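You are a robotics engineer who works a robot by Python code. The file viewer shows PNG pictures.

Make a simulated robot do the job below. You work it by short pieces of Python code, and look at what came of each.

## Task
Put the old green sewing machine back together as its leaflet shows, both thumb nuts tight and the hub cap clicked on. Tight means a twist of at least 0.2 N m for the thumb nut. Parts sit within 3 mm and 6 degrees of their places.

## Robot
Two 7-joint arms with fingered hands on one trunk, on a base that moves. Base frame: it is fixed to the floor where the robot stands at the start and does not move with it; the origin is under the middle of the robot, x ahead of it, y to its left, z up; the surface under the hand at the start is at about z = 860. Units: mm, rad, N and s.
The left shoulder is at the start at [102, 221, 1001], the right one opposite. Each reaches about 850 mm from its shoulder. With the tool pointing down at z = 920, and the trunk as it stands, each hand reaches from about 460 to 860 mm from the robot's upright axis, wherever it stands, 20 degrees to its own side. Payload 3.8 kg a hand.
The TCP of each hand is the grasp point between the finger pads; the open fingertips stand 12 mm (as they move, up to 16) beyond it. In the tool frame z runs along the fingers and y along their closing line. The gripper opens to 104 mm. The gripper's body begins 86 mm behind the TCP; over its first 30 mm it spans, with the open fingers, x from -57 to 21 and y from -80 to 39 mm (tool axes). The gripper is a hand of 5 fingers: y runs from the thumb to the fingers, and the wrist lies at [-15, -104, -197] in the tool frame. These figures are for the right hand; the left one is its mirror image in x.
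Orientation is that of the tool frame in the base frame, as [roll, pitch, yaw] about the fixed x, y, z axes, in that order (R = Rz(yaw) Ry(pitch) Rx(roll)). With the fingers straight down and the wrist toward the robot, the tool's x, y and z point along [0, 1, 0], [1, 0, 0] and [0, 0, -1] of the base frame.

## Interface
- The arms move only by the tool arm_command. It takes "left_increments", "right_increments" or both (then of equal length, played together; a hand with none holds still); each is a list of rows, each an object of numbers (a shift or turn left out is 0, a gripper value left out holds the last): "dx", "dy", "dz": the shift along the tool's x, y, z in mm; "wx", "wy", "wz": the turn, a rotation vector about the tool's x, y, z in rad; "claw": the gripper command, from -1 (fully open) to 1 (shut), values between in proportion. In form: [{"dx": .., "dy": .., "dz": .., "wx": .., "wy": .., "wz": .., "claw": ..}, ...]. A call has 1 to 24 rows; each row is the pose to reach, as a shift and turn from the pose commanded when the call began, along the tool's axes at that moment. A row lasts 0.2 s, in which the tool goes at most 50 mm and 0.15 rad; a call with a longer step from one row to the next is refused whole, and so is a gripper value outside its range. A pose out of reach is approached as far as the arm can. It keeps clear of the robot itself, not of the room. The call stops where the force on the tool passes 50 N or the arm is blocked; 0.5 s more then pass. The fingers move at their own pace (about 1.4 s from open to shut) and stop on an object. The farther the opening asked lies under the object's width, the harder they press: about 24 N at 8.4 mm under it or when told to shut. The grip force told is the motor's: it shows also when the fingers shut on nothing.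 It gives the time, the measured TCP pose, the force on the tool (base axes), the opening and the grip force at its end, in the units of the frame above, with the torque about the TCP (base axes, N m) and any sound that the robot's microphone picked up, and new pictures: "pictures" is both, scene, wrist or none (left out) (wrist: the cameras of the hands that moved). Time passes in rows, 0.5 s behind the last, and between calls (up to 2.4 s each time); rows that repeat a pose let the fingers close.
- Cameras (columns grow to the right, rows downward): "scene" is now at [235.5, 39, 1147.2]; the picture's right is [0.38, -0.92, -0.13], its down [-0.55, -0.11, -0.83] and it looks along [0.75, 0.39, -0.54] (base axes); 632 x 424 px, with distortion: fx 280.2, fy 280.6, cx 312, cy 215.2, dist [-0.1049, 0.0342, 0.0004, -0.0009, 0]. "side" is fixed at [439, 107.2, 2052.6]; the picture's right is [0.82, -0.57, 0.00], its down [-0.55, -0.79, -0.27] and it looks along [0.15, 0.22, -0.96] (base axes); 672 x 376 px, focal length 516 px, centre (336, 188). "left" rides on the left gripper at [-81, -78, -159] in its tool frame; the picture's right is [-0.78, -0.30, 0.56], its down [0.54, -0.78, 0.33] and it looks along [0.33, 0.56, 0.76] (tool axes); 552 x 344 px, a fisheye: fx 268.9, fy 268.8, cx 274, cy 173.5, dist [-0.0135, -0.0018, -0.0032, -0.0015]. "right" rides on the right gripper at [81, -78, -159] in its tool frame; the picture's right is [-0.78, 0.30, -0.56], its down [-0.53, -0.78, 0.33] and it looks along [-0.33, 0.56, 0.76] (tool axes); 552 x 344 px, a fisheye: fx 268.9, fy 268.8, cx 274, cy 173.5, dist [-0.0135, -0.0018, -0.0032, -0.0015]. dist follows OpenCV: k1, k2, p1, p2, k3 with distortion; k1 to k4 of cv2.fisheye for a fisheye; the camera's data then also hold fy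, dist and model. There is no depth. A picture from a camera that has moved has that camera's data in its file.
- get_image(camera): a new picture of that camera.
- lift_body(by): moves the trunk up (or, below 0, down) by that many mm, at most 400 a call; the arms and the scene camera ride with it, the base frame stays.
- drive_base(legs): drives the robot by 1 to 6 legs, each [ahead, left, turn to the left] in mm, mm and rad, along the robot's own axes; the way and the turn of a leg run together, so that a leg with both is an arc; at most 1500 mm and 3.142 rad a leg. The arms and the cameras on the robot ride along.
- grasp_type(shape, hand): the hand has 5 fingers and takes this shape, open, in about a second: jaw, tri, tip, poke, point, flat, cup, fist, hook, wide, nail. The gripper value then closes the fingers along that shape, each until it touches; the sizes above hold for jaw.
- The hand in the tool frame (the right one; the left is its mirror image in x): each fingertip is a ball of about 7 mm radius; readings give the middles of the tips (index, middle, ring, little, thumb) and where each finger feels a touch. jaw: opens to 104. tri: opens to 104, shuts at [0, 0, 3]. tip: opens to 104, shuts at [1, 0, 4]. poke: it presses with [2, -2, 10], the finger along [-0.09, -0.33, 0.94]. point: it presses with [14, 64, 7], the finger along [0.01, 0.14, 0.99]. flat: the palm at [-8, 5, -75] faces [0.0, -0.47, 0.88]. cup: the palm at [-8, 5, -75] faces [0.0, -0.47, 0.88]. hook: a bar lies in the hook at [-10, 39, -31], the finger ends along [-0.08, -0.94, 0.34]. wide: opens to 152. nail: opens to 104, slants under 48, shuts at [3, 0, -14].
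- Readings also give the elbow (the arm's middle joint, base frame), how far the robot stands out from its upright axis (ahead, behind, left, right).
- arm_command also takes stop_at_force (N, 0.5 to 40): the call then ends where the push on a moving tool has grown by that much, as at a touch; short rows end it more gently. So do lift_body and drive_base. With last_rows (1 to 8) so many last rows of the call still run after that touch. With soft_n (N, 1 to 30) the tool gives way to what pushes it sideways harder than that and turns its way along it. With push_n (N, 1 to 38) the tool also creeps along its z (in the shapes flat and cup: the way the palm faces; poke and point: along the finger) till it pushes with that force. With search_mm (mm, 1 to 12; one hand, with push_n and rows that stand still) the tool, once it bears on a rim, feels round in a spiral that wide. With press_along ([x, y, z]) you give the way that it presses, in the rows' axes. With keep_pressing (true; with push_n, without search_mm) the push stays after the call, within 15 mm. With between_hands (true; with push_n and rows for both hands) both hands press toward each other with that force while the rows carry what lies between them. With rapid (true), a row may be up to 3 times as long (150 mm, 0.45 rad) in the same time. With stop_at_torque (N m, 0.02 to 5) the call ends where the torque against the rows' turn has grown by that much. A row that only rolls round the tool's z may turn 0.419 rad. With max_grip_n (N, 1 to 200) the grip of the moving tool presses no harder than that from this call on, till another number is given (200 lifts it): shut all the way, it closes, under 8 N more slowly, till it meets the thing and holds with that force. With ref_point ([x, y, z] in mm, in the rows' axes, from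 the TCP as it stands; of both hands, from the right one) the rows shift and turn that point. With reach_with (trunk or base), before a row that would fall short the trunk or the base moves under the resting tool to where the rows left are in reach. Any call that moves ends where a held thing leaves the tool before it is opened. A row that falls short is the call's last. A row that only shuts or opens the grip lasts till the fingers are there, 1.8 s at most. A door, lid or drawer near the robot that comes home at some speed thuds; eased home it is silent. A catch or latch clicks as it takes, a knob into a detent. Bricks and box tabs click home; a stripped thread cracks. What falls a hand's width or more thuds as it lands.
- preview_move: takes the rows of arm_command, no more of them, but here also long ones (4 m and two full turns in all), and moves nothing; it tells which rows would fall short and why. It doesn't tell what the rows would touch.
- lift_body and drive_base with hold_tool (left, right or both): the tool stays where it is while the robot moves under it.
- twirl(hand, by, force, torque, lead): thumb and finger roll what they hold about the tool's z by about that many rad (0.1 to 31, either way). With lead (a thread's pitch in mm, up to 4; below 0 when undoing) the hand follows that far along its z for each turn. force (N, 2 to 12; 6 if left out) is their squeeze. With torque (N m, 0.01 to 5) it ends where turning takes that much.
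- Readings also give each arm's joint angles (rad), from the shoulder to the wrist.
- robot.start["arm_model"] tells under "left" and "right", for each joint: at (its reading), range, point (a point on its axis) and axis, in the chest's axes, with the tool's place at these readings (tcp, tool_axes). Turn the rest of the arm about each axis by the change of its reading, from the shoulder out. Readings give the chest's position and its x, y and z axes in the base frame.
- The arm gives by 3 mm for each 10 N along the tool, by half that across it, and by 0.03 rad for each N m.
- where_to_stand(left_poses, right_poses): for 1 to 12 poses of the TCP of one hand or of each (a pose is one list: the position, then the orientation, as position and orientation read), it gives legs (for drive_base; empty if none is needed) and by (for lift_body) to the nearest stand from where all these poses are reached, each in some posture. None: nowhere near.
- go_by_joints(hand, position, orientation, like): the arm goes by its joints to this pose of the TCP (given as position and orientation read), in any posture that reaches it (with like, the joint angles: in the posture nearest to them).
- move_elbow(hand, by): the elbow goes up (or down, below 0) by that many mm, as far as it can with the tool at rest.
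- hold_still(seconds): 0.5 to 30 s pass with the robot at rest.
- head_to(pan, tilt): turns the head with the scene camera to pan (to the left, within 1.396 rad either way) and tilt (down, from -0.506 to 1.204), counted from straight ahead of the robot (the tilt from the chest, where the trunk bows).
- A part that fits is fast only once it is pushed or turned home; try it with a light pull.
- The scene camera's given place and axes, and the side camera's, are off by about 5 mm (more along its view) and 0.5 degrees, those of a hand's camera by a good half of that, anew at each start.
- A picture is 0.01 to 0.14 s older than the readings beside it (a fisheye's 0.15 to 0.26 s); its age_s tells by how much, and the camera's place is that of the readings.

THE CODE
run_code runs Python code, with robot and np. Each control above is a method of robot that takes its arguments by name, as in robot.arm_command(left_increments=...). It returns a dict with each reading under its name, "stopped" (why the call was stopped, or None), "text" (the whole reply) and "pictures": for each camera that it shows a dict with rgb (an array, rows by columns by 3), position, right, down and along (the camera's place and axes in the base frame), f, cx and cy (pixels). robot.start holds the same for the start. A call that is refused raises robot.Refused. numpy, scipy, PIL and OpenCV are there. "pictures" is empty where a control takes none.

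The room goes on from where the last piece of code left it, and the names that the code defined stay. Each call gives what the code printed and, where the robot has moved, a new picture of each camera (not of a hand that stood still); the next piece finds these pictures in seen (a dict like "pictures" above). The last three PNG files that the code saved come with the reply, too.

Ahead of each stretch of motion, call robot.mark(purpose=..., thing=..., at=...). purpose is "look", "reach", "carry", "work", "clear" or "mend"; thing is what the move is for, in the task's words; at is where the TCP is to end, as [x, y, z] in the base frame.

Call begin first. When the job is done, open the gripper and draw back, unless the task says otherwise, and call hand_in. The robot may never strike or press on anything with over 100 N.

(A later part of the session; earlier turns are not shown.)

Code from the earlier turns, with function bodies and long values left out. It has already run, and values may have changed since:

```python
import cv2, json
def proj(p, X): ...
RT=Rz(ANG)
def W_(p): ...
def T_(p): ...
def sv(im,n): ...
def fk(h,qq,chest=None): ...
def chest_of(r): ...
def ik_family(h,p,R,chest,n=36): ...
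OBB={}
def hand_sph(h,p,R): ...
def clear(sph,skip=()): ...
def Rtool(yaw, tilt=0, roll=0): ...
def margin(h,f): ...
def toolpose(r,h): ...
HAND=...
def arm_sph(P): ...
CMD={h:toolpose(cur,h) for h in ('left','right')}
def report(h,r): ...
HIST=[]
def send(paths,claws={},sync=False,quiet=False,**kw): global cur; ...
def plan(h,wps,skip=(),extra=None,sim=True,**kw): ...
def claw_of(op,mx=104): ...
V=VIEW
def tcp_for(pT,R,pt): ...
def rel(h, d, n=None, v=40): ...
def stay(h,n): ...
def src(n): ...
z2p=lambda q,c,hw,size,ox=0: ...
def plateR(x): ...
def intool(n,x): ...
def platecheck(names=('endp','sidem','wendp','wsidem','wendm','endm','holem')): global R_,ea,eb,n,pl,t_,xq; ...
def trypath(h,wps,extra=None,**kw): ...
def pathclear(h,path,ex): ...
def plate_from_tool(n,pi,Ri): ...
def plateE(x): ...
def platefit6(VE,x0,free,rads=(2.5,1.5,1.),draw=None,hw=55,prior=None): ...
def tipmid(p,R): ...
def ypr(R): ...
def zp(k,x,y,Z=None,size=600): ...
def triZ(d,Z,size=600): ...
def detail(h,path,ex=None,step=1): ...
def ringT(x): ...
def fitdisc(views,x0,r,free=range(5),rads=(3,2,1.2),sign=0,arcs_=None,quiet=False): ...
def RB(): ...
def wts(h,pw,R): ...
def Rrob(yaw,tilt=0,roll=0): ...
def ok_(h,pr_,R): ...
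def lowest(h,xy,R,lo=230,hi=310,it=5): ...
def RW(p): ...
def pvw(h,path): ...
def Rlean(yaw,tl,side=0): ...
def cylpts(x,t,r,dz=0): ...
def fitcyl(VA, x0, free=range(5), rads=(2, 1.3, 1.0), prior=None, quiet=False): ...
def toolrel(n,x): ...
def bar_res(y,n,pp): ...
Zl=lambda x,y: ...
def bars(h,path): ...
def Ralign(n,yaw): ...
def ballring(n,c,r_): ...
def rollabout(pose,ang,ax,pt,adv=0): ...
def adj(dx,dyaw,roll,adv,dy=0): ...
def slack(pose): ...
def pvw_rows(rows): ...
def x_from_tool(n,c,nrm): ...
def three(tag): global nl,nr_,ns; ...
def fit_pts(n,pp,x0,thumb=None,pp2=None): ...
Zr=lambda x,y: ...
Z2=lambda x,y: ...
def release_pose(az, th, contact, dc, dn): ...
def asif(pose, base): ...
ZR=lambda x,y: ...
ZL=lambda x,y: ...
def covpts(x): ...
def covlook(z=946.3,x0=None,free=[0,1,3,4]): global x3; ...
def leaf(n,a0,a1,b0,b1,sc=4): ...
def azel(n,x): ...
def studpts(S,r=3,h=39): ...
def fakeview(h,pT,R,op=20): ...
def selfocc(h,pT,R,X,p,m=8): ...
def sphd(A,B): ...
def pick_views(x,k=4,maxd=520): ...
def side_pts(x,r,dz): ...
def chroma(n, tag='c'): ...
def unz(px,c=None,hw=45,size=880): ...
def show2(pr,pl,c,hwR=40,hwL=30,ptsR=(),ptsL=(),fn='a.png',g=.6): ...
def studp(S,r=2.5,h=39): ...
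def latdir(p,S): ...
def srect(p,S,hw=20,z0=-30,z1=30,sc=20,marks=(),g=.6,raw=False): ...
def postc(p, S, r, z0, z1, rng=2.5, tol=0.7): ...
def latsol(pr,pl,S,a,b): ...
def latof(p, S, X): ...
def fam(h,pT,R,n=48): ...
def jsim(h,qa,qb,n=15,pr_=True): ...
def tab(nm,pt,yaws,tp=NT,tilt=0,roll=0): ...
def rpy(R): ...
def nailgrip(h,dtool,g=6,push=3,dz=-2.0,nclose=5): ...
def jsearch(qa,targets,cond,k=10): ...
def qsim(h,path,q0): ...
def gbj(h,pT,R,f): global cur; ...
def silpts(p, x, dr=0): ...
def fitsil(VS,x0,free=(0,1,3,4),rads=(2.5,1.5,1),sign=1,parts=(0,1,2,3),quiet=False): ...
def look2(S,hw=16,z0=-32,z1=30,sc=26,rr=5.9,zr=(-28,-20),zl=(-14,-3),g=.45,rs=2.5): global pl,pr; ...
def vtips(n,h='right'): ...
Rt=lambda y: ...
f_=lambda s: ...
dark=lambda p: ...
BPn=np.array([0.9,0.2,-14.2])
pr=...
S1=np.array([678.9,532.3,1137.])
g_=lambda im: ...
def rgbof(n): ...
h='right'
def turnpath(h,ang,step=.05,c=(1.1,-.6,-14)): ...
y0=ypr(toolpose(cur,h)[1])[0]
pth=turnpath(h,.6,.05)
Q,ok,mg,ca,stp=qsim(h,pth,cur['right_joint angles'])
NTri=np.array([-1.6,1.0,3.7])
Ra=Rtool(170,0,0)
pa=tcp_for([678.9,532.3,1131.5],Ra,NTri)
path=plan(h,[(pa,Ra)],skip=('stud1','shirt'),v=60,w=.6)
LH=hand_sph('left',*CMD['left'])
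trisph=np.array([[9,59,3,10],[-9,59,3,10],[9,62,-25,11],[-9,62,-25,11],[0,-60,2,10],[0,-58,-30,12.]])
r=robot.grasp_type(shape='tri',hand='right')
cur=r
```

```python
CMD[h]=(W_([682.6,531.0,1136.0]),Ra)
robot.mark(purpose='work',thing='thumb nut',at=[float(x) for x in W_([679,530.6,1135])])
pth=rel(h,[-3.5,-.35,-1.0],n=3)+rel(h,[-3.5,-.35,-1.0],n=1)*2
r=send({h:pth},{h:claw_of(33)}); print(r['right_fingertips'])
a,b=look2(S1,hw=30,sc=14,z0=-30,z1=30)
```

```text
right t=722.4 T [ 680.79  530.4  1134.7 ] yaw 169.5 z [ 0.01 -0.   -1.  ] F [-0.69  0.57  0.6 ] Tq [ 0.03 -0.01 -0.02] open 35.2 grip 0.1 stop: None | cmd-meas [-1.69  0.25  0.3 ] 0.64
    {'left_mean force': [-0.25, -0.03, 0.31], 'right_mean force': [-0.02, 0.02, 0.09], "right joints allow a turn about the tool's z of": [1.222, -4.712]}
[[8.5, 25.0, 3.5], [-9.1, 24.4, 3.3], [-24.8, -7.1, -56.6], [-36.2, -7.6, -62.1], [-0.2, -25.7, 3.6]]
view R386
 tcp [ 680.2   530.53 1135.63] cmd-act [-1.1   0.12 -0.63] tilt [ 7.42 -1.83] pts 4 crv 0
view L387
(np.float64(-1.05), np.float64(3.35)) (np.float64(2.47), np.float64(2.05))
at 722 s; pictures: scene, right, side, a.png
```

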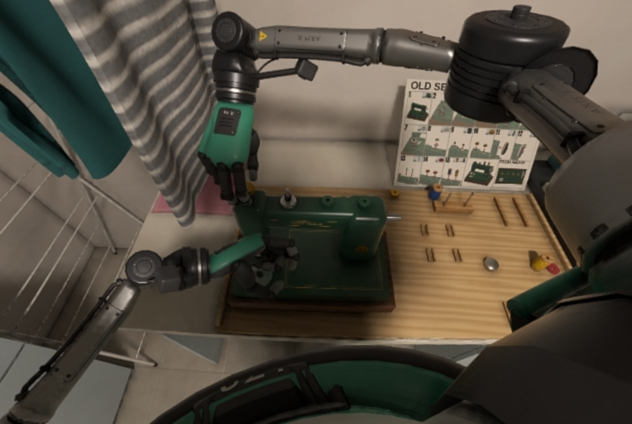

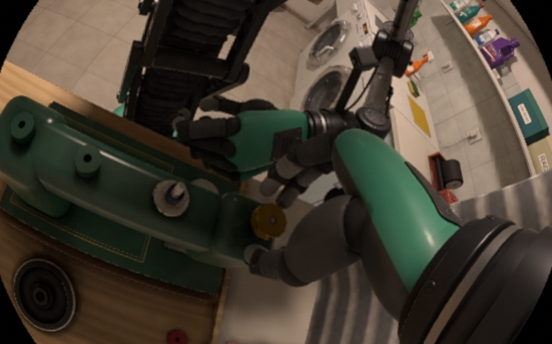

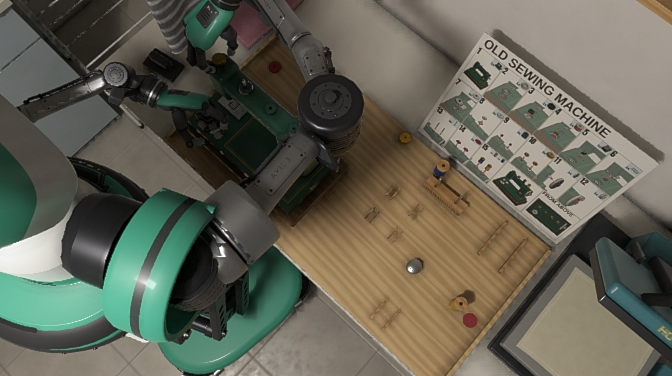

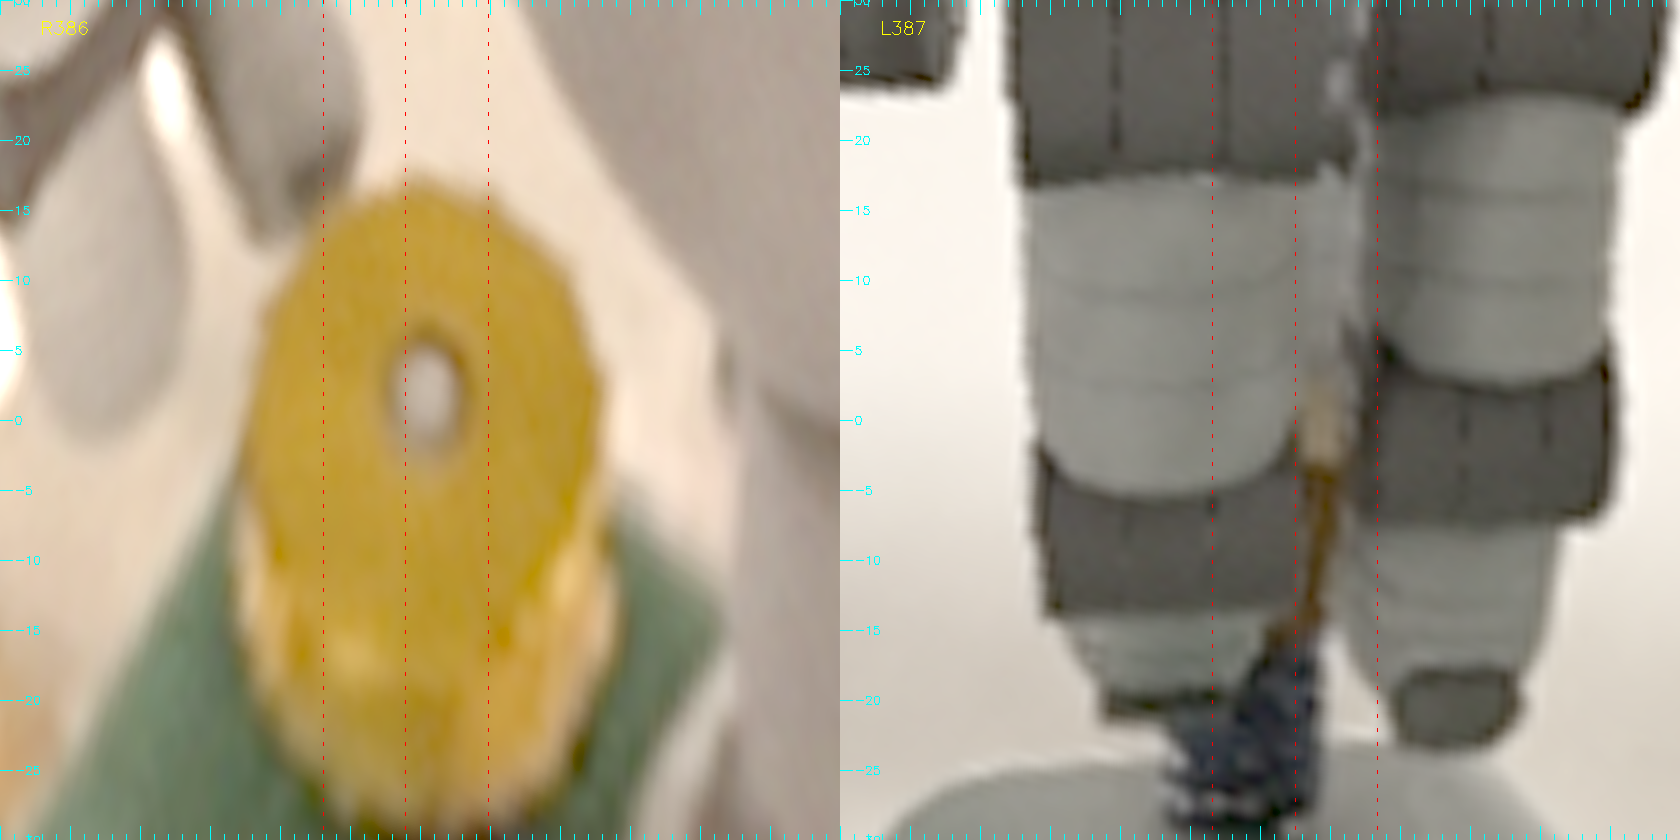

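```python
pth=rel(h,[0,2.8,0],n=2)+rel(h,[0,2.8,0],n=1)*5
r=send({h:pth},{h:[claw_of(33)]*2+[1.0]*5}); print(r['right_fingertips'])
a,b=look2(S1,hw=30,sc=14,z0=-30,z1=30)
```

```text
right t=724.7 T [ 679.82  533.8  1135.1 ] yaw 169.5 z [ 0.01 -0.   -1.  ] F [-0.18 -0.78 -0.1 ] Tq [0.01 0.03 0.04] open 16.0 grip 16.5 stop: None | cmd-meas [-0.72 -0.35 -0.1 ] 0.64
    {'left_mean force': [-0.24, -0.11, 0.28], 'right_mean force': [-0.57, -0.17, 0.1], 'right_touch': [[7.2, 12.1, 5.1], [-7.4, 10.7, 3.7], None, None, [-0.3, -12.4, 3.5]], "right joints allow a turn about the tool's z of": [1.222, -4.712]}
[[10.0, 15.2, 5.2], [-8.5, 15.6, 4.0], [-24.6, -6.2, -63.1], [-36.1, -7.3, -68.3], [0.0, -17.2, 3.3]]
view R388
 tcp [ 678.97  533.27 1135.36] cmd-act [ 0.13  0.18 -0.36] tilt [ 6.49 -1.53] pts 3 crv 0
view L389
(np.float64(-1.45), np.float64(2.7)) (np.float64(-0.35), np.float64(2.9))
at 725 s; pictures: scene, right, side, a.png
```

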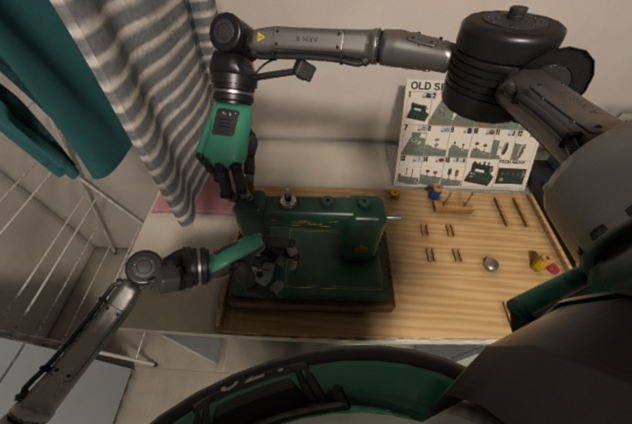

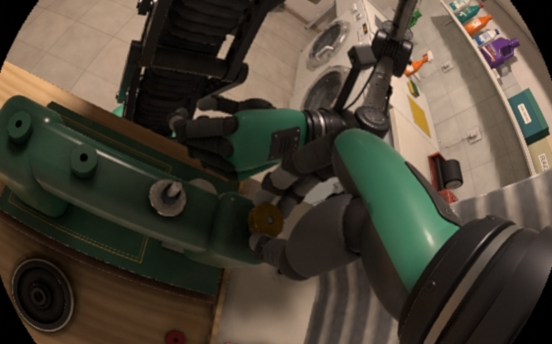

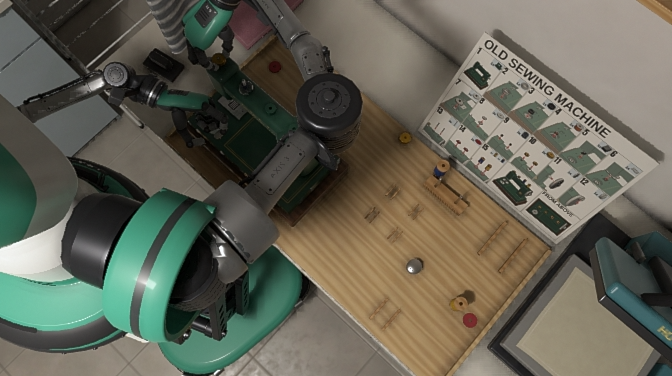

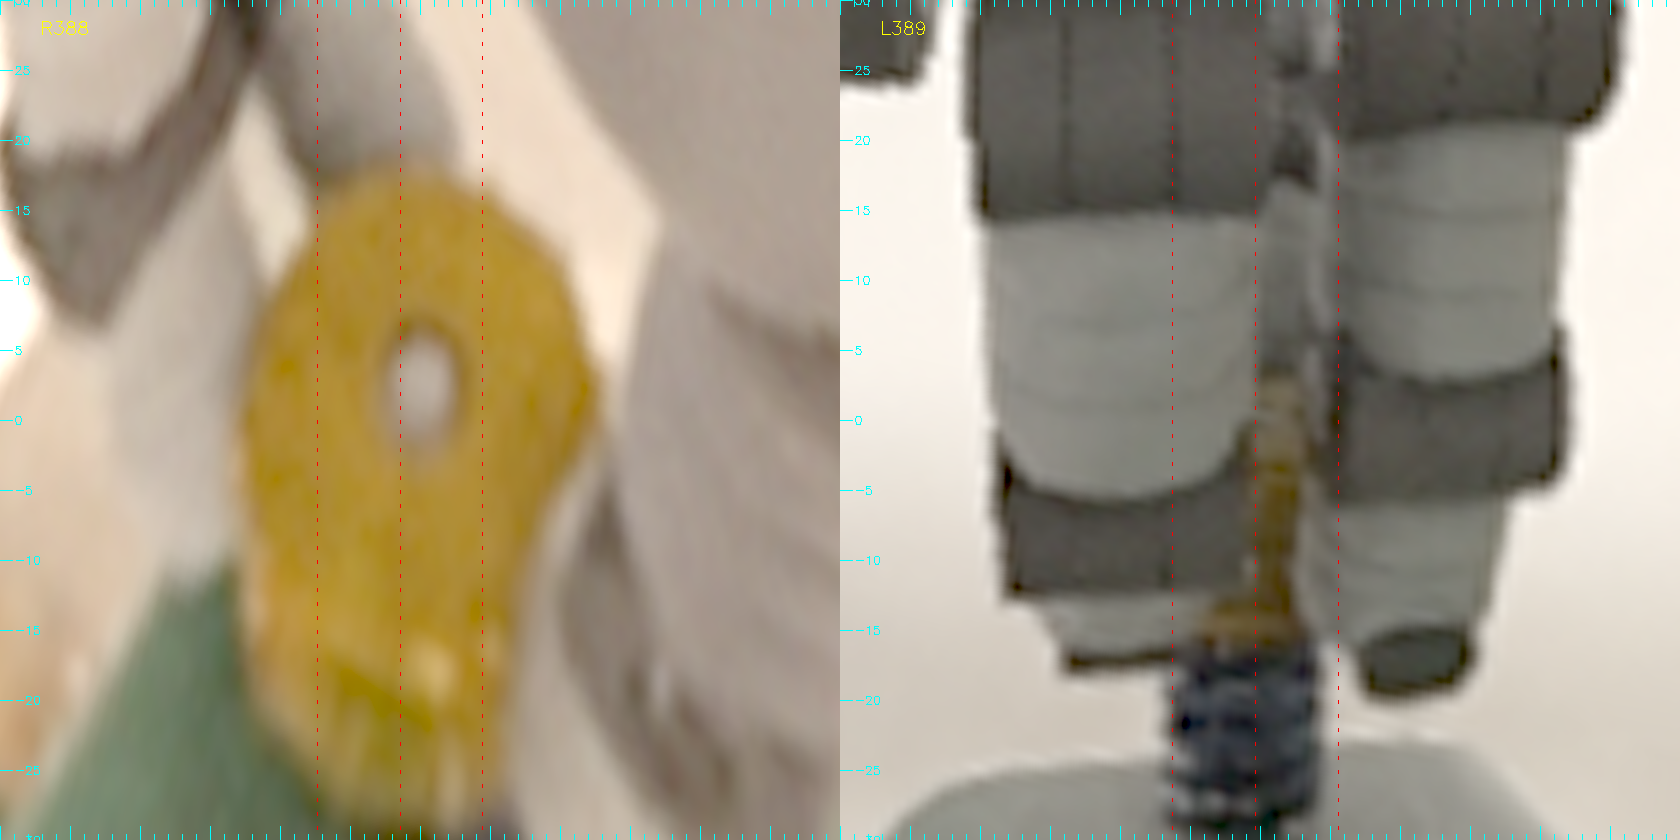

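```python
y0=ypr(toolpose(cur,h)[1])[0]
pth=turnpath(h,.28,.04,c=(-1.8,.5,4))
r=send({h:pth},stop_at_torque=.25)
print(r['right_fingertips'],r['right_torque'],y0,ypr(toolpose(cur,h)[1])[0],r['right_joint angles'])
p_old=pr
a,b=look2(S1,hw=30,sc=14,z0=-30,z1=30)
def topview(p,c,hw=20,sc=20,g=.6):
    s=np.arange(-hw,hw,1/sc); X=np.stack(np.broadcast_arrays(c[0]-s[:,None],c[1]-s[None,:],c[2]),-1); uv=proj(p,X@RT.T).astype(np.float32)
    im=cv2.remap(p['rgb'].astype(np.float32),uv[...,0],uv[...,1],cv2.INTER_CUBIC).clip(0,255); return (255*(im/np.percentile(im,99.5)).clip(0,1)**g).astype(np.uint8)
sv(np.hstack([topview(p_old,S1),topview(pr,S1)]),'b.png')
```

```text
right t=727.3 T [ 678.78  534.65 1135.3 ] yaw 153.8 z [ 0.  0. -1.] F [ 1.36  2.36 -1.8 ] Tq [-0.03  0.03  0.15] open 14.1 grip 24.2 stop: None | cmd-meas [-0.21 -1.18 -0.3 ] 0.33
    {'right_touch': [[6.8, 12.2, 4.0], [-7.1, 9.0, 3.7], None, None, [-1.3, -12.3, 1.8]], "right joints allow a turn about the tool's z of": [1.047, -4.887]}
[[8.0, 16.3, 4.6], [-10.0, 12.9, 2.8], [-24.8, -4.3, -64.6], [-36.6, -5.5, -70.2], [-2.7, -16.3, 2.5]] [-0.04, 0.02, 0.15] 169.5 153.8 [1.487, 0.538, -1.585, 1.468, -1.0, 1.391, 1.7]
view R390
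 tcp [ 678.6   534.39 1135.08] cmd-act [-0.02 -0.92 -0.08] tilt [4.22 2.13] pts 4 crv 0
view L391
(np.float64(-0.3), np.float64(3.3)) (np.float64(-1.35), np.float64(3.15))
at 727 s; pictures: scene, right, side, a.png, b.png
```

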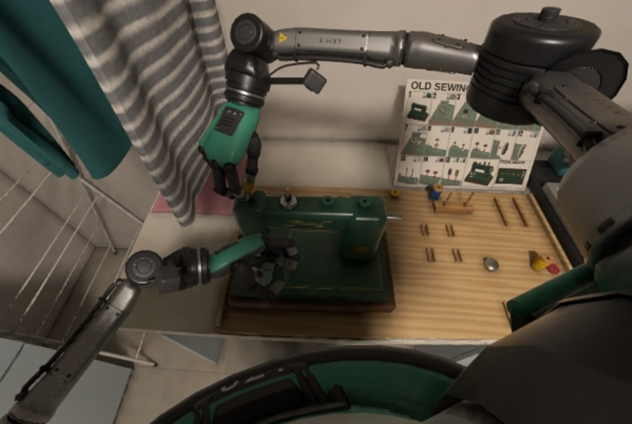

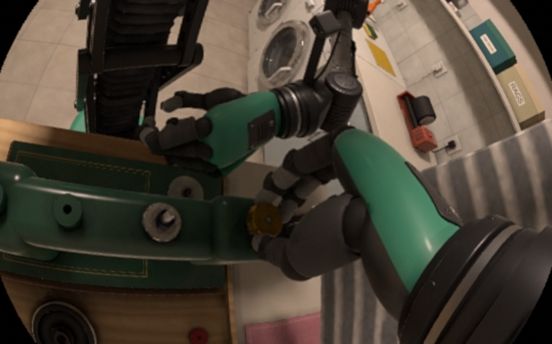

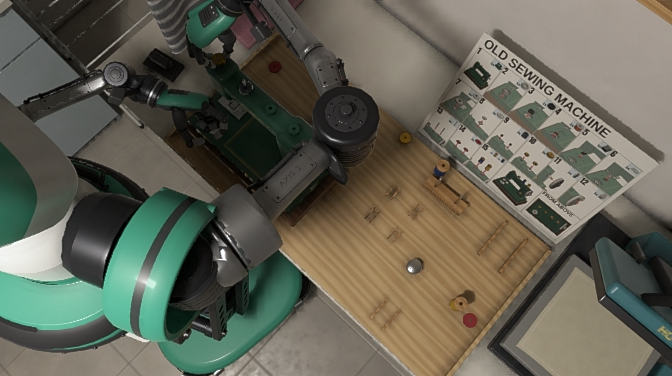

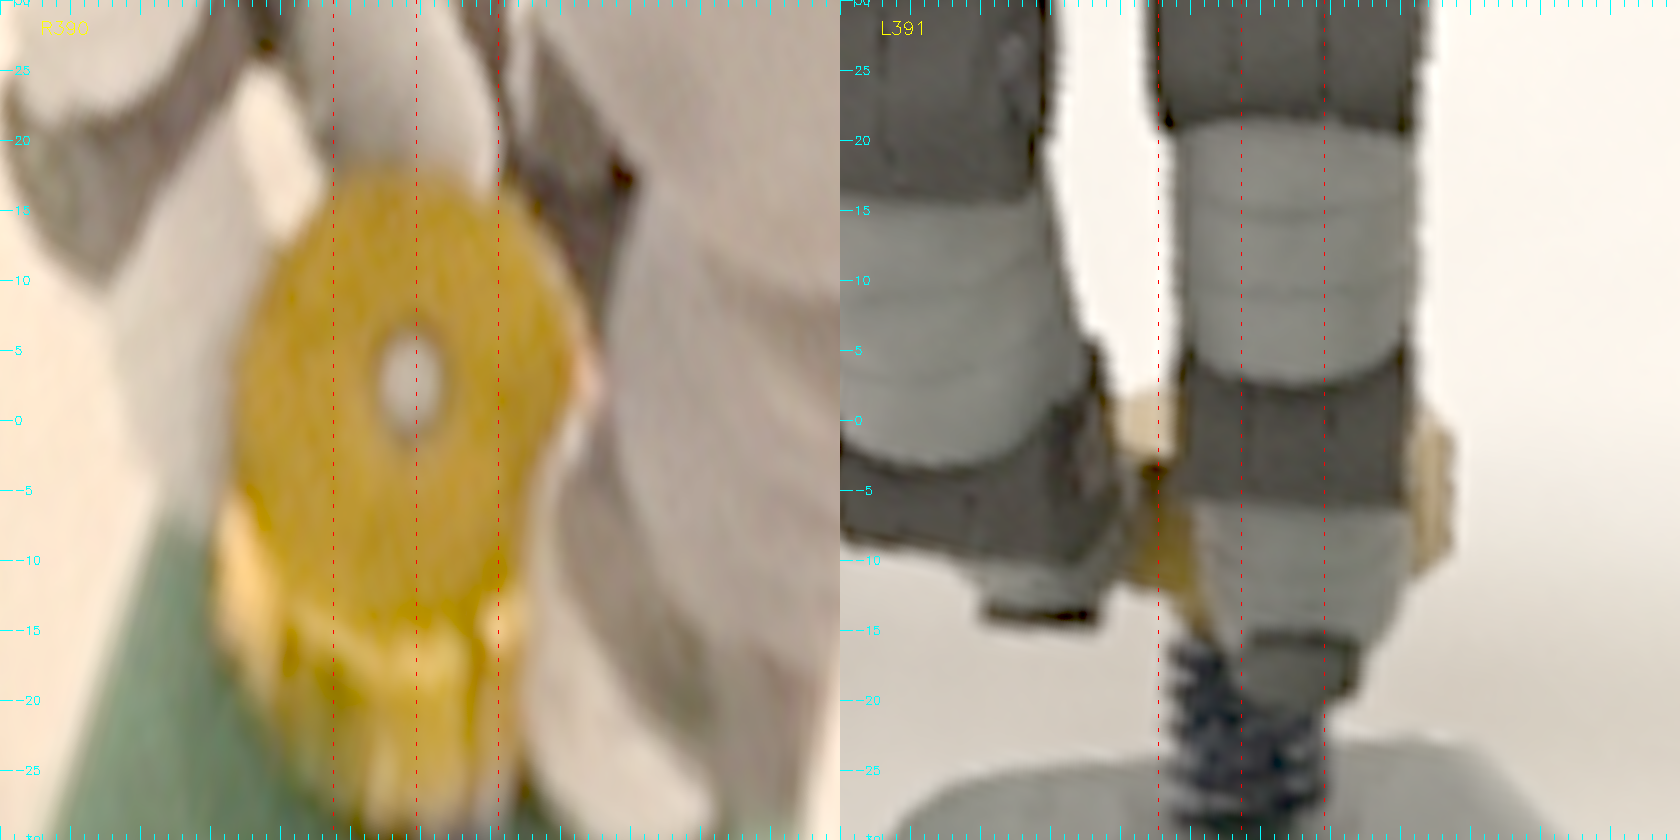

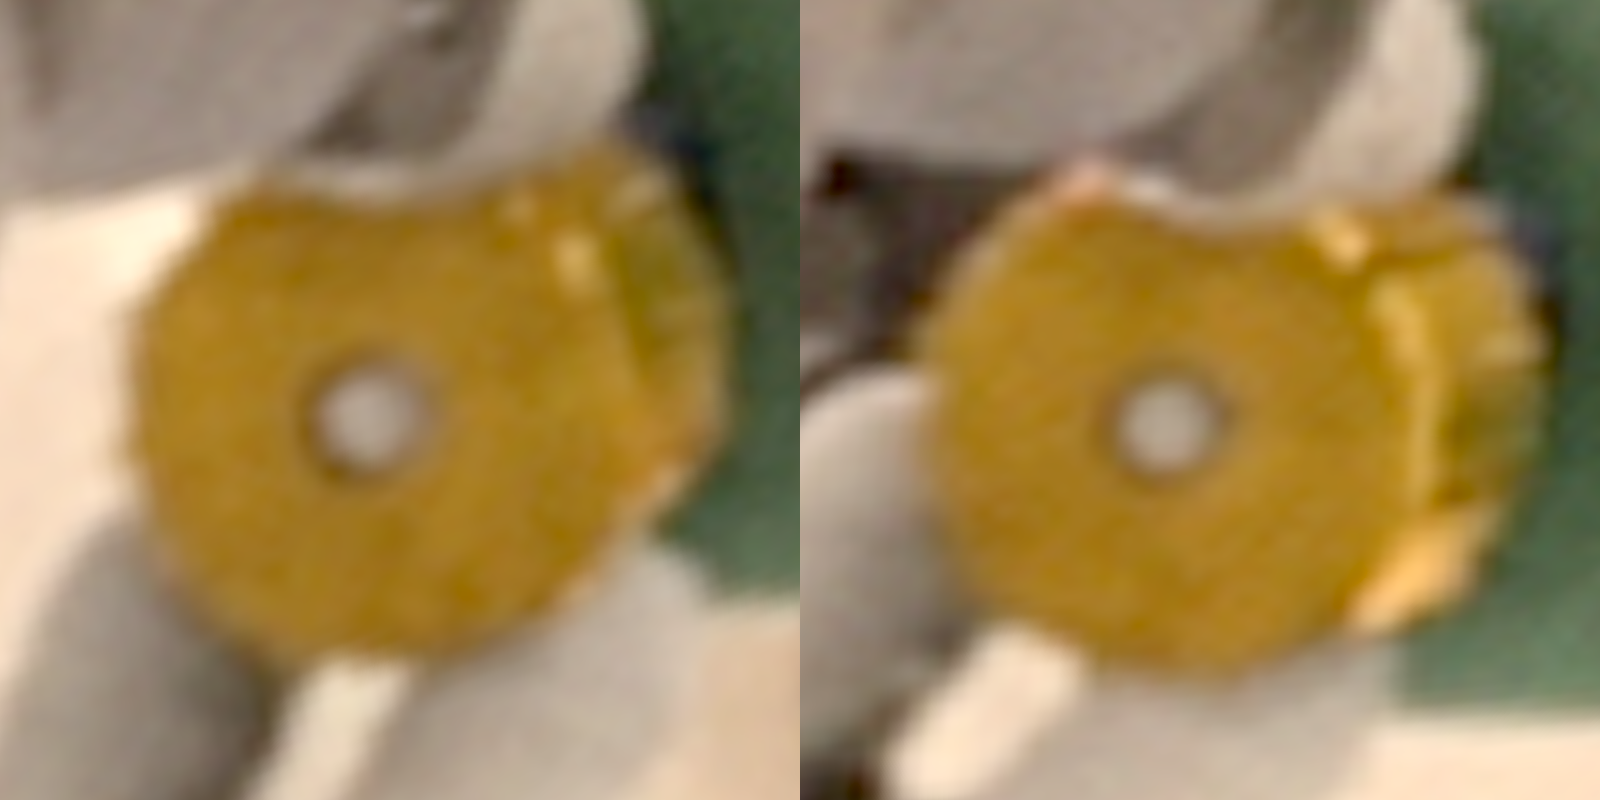

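```python
def nutc(p,S,z=0):
    im=topview(p,np.array(S)+[0,0,z],hw=8,sc=20,g=1).astype(float)
    m=im[...,2]-0.55*im[...,0]; m=cv2.GaussianBlur(m,(0,0),12)
    m=m[60:-60,60:-60]; i,j=np.unravel_index(np.argmax(m),m.shape); w=np.clip(m-m.max()*0-np.percentile(m,85),0,None)
    yy,xx=np.mgrid[:m.shape[0],:m.shape[1]]; w=w*(np.hypot(yy-i,xx-j)<60); ci=(w*yy).sum()/w.sum()+60; cj=(w*xx).sum()/w.sum()+60
    return np.array([S[0]-(ci/20-8),S[1]-(cj/20-8),S[2]+z])
def polar(p,c,r0=8,r1=18,sc=20,g=.6):
    a=np.radians(np.arange(0,360,.22)); rr=np.arange(r1,r0,-1/sc)
    X=np.stack(np.broadcast_arrays(c[0]+rr[:,None]*np.cos(a),c[1]+rr[:,None]*np.sin(a),c[2]),-1); uv=proj(p,X@RT.T).astype(np.float32)
    im=cv2.remap(p['rgb'].astype(np.float32),uv[...,0],uv[...,1],cv2.INTER_CUBIC).clip(0,255); im=(255*(im/np.percentile(im,99.5)).clip(0,1)**g).astype(np.uint8).copy()
    for k in range(0,360,30): x=int(k/.22); cv2.line(im,(x,0),(x,25),(0,255,255),1); cv2.putText(im,str(k),(x+2,20),0,.45,(0,255,255),1)
    cv2.putText(im,p['name'],(5,im.shape[0]-8),0,.6,(255,0,0),2); return im
ims=[]
for n in ['R369','R375','R378','R380','R382','R384','R386','R388','R390']:
    c=nutc(V[n],S1); ims.append(polar(V[n],c,9,17)); print(n,c)
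sv(np.vstack(ims),'a.png')
```

```text
R369 [ 678.64  532.55 1137.  ]
R375 [ 677.16  533.42 1137.  ]
R378 [ 677.6   533.68 1137.  ]
R380 [ 678.41  534.05 1137.  ]
R382 [ 679.35  532.19 1137.  ]
R384 [ 677.79  533.18 1137.  ]
R386 [ 678.54  533.61 1137.  ]
R388 [ 678.07  533.74 1137.  ]
R390 [ 677.68  533.89 1137.  ]
at 727 s; pictures: a.png
```

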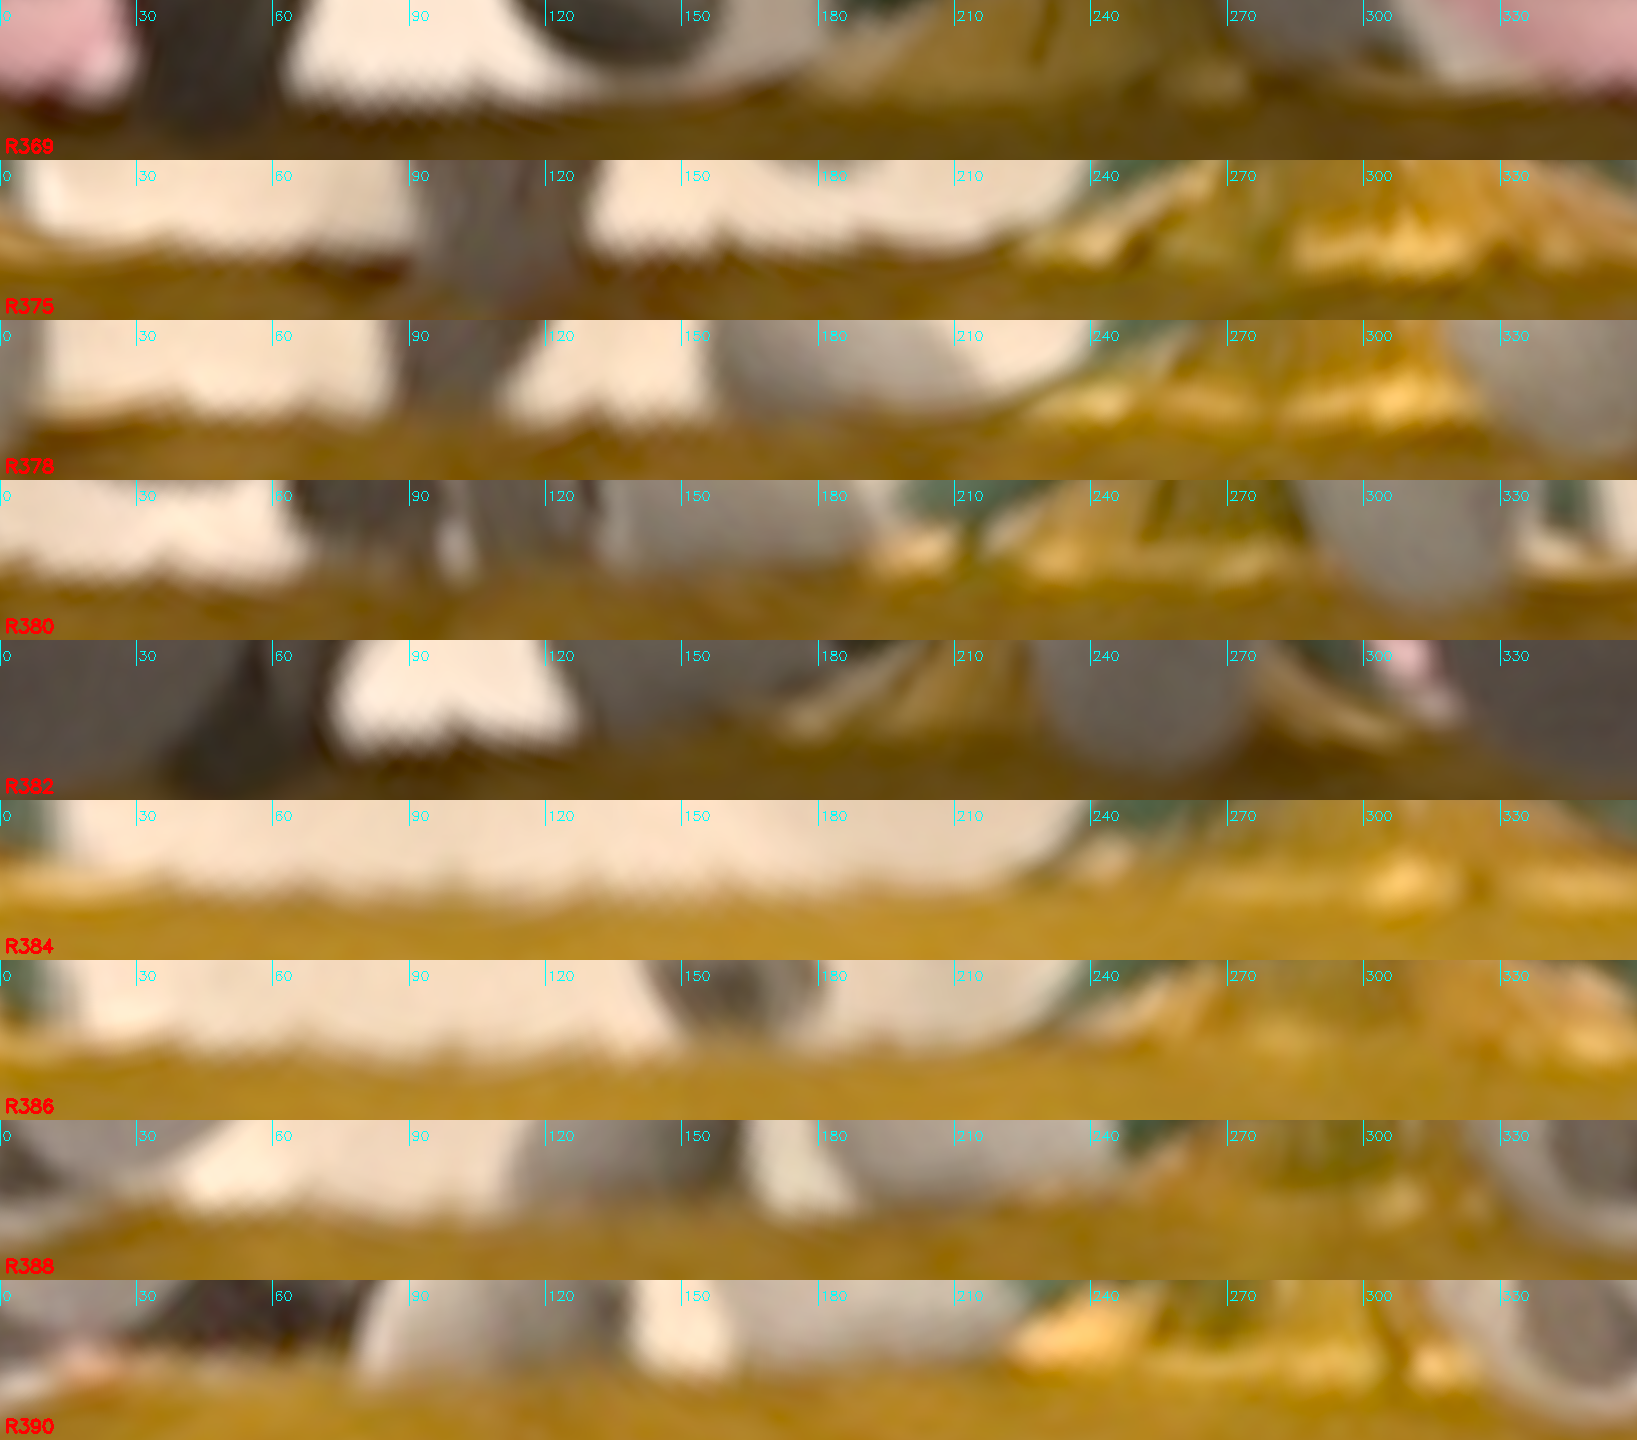

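```python
tq=[]
for i in range(3):
    r=robot.hold_still(seconds=.5); tq.append(r['right_torque'][2]); print(r['right_torque'],r['right_mean force'],r['right_finger_force'])
cur=r; t0=np.mean(tq); print(t0)
y0=ypr(toolpose(cur,h)[1])[0]
pth=turnpath(h,.4,.08,c=(-1.8,.5,4))
r=send({h:pth},stop_at_torque=float(max(.03,.25-t0)))
print(r['right_fingertips'],r['right_torque'],y0,ypr(toolpose(cur,h)[1])[0],r['right_joint angles'])
a,b=look2(S1,hw=30,sc=14,z0=-30,z1=30)
```

```text
[-0.01, 0.06, 0.13] [1.01, 2.4, -1.43] 24.0
[0.03, 0.01, 0.11] [1.3, 3.95, -1.63] 24.0
[0.01, 0.06, 0.13] [1.33, 3.78, -1.3] 24.0
0.12333333333333334
right t=730.7 T [ 680.14  534.75 1135.6 ] yaw 136.0 z [-0.    0.01 -1.  ] F [3.59 0.93 0.2 ] Tq [0.01 0.06 0.3 ] open 13.2 grip 23.5 stop: stopped in row 5 (right hand): the torque grew by the amount asked; the commanded pose is now the measured one | cmd-meas [-2.25 -1.   -0.6 ] 4.95
    {'right_touch': [[7.3, 11.6, 4.0], [-6.0, 8.0, 2.9], None, None, [-0.3, -13.1, 3.3]], "right joints allow a turn about the tool's z of": [0.698, -5.236], 'stopped in row 5 (right hand)': 'the torque grew by the amount asked; the commanded pose is now the measured one'}
[[8.8, 15.1, 3.7], [-8.4, 13.3, 3.9], [-24.8, -4.3, -64.6], [-36.6, -5.5, -70.2], [-1.6, -17.2, 3.2]] [0.0, 0.06, 0.3] 153.8 136.0 [1.491, 0.646, -1.597, 1.609, -1.051, 1.182, 1.984]
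view R392
 tcp [ 679.63  535.31 1135.42] cmd-act [ 0.51 -0.56  0.18] tilt [-0.9  7.8] pts 4 crv 0
view L393
(np.float64(-2.5), np.float64(3.55)) (np.float64(2.47), np.float64(2.0))
at 731 s; pictures: scene, right, side, a.png
```

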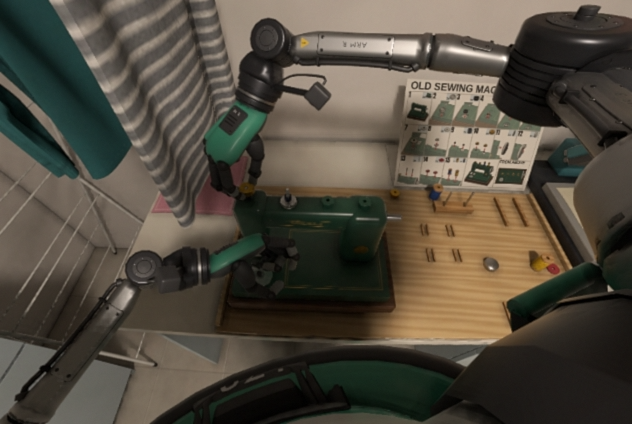

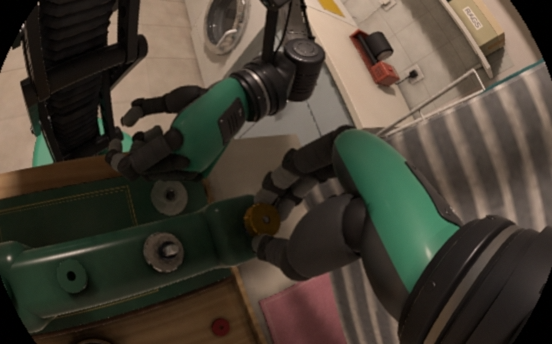

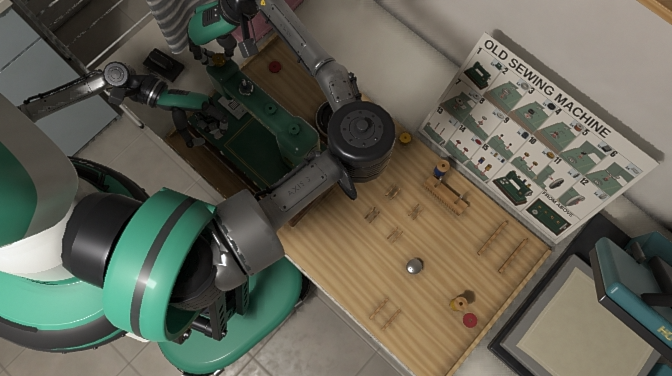

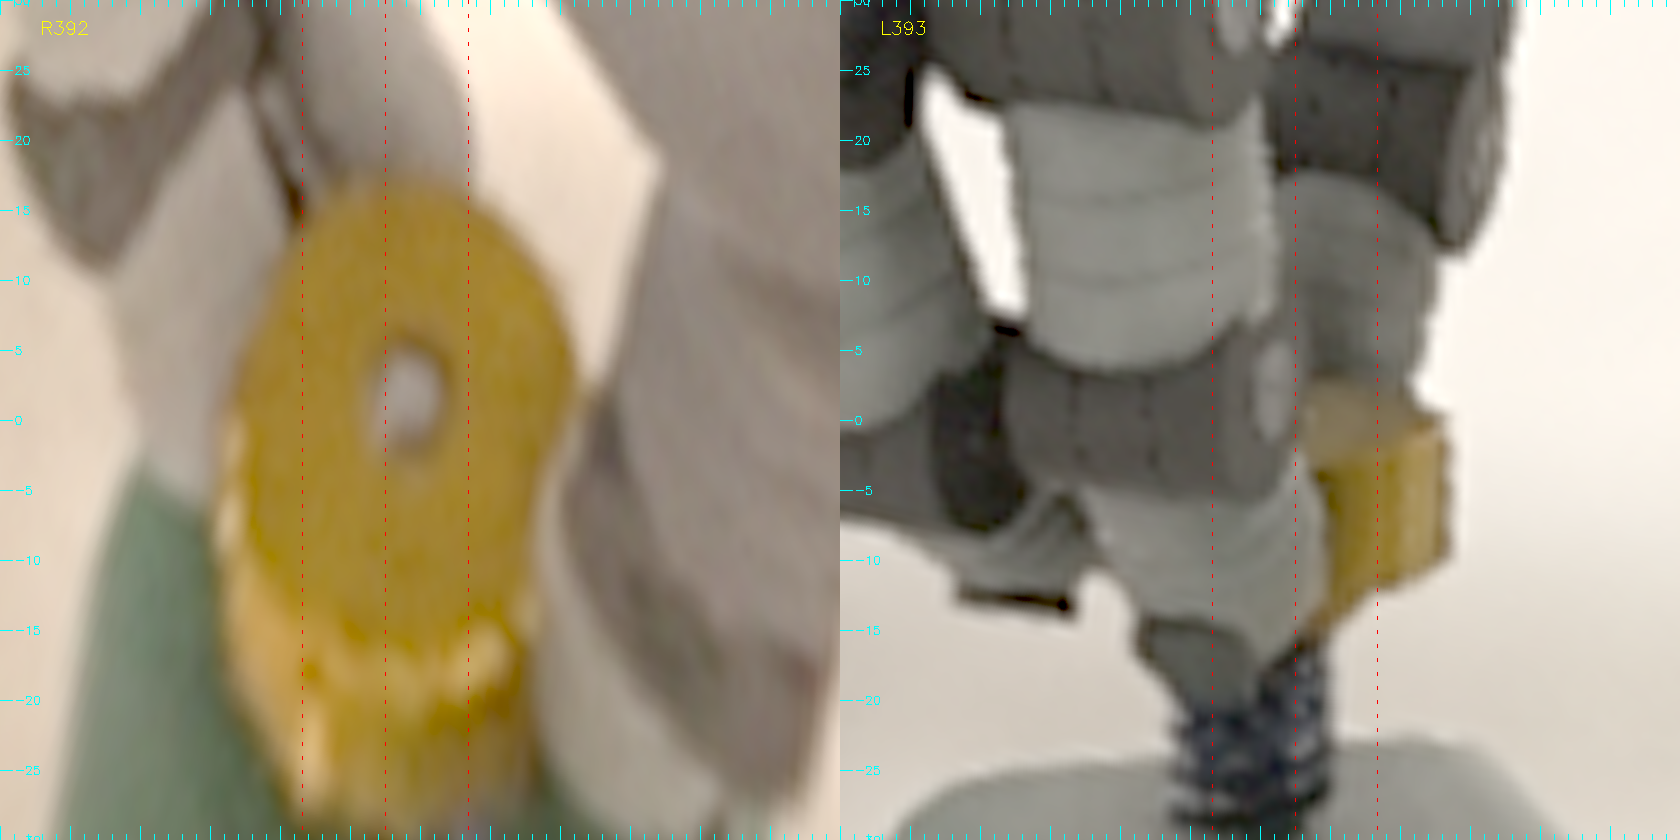

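```python
print(list(OBB.keys()))
N2=np.array([898,189,873.])
sel=pick_views(N2+[0,0,10],k=8); print(sel)
ims=[]
for n,a in sel:
    uv=proj(V[n],W_(N2+[0,0,8])); x,y=np.round(uv).astype(int).ravel(); im=V[n]['rgb'][max(0,y-22):y+22,max(0,x-22):x+22]
    im=cv2.resize(g_(im),(400,400),interpolation=cv2.INTER_CUBIC); cv2.putText(im,n,(5,20),0,.6,(255,255,0),2); ims.append(im)
while len(ims)<8: ims.append(ims[0]*0)
sv(np.vstack([np.hstack(ims[:4]),np.hstack(ims[4:])]),'a.png')
ch=chest_of(cur)
for y in (30,45,60,75,90,105,120):
    R=Rtool(y,0,0); pT=tcp_for([898,189,882],R,BPn); print(y,clear(hand_sph(h,W_(pT),R),('table',)))
    F=[f for f in ik_family(h,W_(pT),R,ch,24) if f[1]<1.5 and f[5]>0 and margin(h,f)>.1]
    for f in F[::2]:
        P=fk(h,f,ch)[2]; print('    ',f.round(2),T_(P[3]).round(),clear(arm_sph(P))[:2])
```

```text
['leaflet', 'lid']
[('R8', (338, 165, 59)), ('R353', (471, -150, 18)), ('L187', (475, -171, 20)), ('R7', (480, 166, 69))]
30 (17.1, 'leaflet', 18)
     [ 0.17  0.4   0.25  1.2  -2.44  0.93  2.51] [ 491.  122. 1122.] (99.5, 'shaft')
     [ 0.31  0.12  0.64  1.2  -2.74  1.08  2.23] [ 499.  199. 1112.] (57.6, 'shaft')
     [ 1.28 -0.04  2.21  1.2   2.47  0.94  1.2 ] [ 637.  299. 1279.] (70.8, 'pillar')
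     [ 0.22  0.86 -0.43  1.2  -2.04  0.6   2.88] [ 523.   35. 1189.] (117.6, 'pinA')
     [ 0.15  0.55  0.05  1.2  -2.31  0.83  2.64] [ 496.   87. 1138.] (115.5, 'shaft')
45 (12.8, 'leaflet', 20)
     [ 0.25  0.45  0.22  1.06 -2.24  1.02  2.17] [ 514.  116. 1135.] (103.8, 'pinA')
     [ 0.37  0.2   0.62  1.06 -2.61  1.18  1.96] [ 521.  183. 1124.] (69.3, 'shaft')
     [ 1.12 -0.03  1.96  1.06  2.54  1.16  1.21] [ 624.  285. 1241.] (61.4, 'pillar')
     [1.35 0.13 2.39 1.06 2.17 0.98 1.  ] [ 654.  255. 1294.] (105.5, 'pillar')
     [ 0.98  1.06 -1.72  1.06 -0.72  0.33  2.07] [ 596.   36. 1281.] (113.3, 'pinA')
     [ 0.47  0.97 -0.84  1.06 -1.43  0.55  2.35] [ 557.   31. 1225.] (108.7, 'pinA')
     [ 0.25  0.73 -0.23  1.06 -1.87  0.8   2.31] [ 527.   61. 1172.] (105.2, 'pinA')
60 (9.8, 'leaflet', 20)
     [ 0.37  0.51  0.15  0.88 -2.1   1.13  1.85] [ 544.  115. 1155.] (96.6, 'pinA')
     [ 0.46  0.29  0.58  0.88 -2.53  1.28  1.7 ] [ 549.  168. 1145.] (80.1, 'shaft')
     [0.97 0.06 1.69 0.88 2.67 1.32 1.19] [ 614.  253. 1213.] (57.1, 'pillar')
     [1.19 0.14 2.14 0.88 2.24 1.19 1.02] [ 642.  244. 1258.] (93.8, 'pillar')
     [ 1.19  0.93 -2.14  0.88 -0.07  0.55  1.44] [ 622.   68. 1292.] (109.6, 'pinA')
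     [ 0.8   0.97 -1.35  0.88 -0.83  0.64  1.78] [ 591.   50. 1252.] (105.1, 'pinA')
     [ 0.48  0.84 -0.63  0.88 -1.41  0.83  1.92] [ 564.   58. 1207.] (100.6, 'pinA')
     [ 0.37  0.63 -0.08  0.88 -1.88  1.03  1.9 ] [ 547.   92. 1168.] (97.4, 'pinA')
75 (11.3, 'leaflet', 20)
     [ 0.57  0.55  0.02  0.59 -2.    1.23  1.53] [ 583.  124. 1186.] (97.1, 'pinA')
     [ 0.62  0.39  0.49  0.59 -2.47  1.34  1.43] [ 586.  155. 1179.] (95.9, 'shaft')
     [0.96 0.21 1.65 0.59 2.61 1.37 1.09] [ 622.  208. 1218.] (84.1, 'pillar')
     [1.12 0.26 2.11 0.59 2.13 1.27 0.98] [ 638.  204. 1245.] (107.4, 'pinA')
     [ 1.21  0.75 -2.43  0.59  0.25  0.86  1.17] [ 636.  112. 1278.] (108.8, 'pinA')
     [ 1.01  0.83 -1.79  0.59 -0.38  0.87  1.36] [ 620.   92. 1258.] (105.8, 'pinA')
     [ 0.78  0.81 -1.12  0.59 -0.97  0.96  1.5 ] [ 602.   88. 1232.] (102.2, 'pinA')
     [ 0.62  0.7  -0.51  0.59 -1.5   1.09  1.55] [ 589.   99. 1205.] (99.0, 'pinA')
90 (17.1, 'leaflet', 21)
105 (19.5, 'leaflet', 21)
120 (22.0, 'leaflet', 24)
at 731 s; pictures: a.png
```

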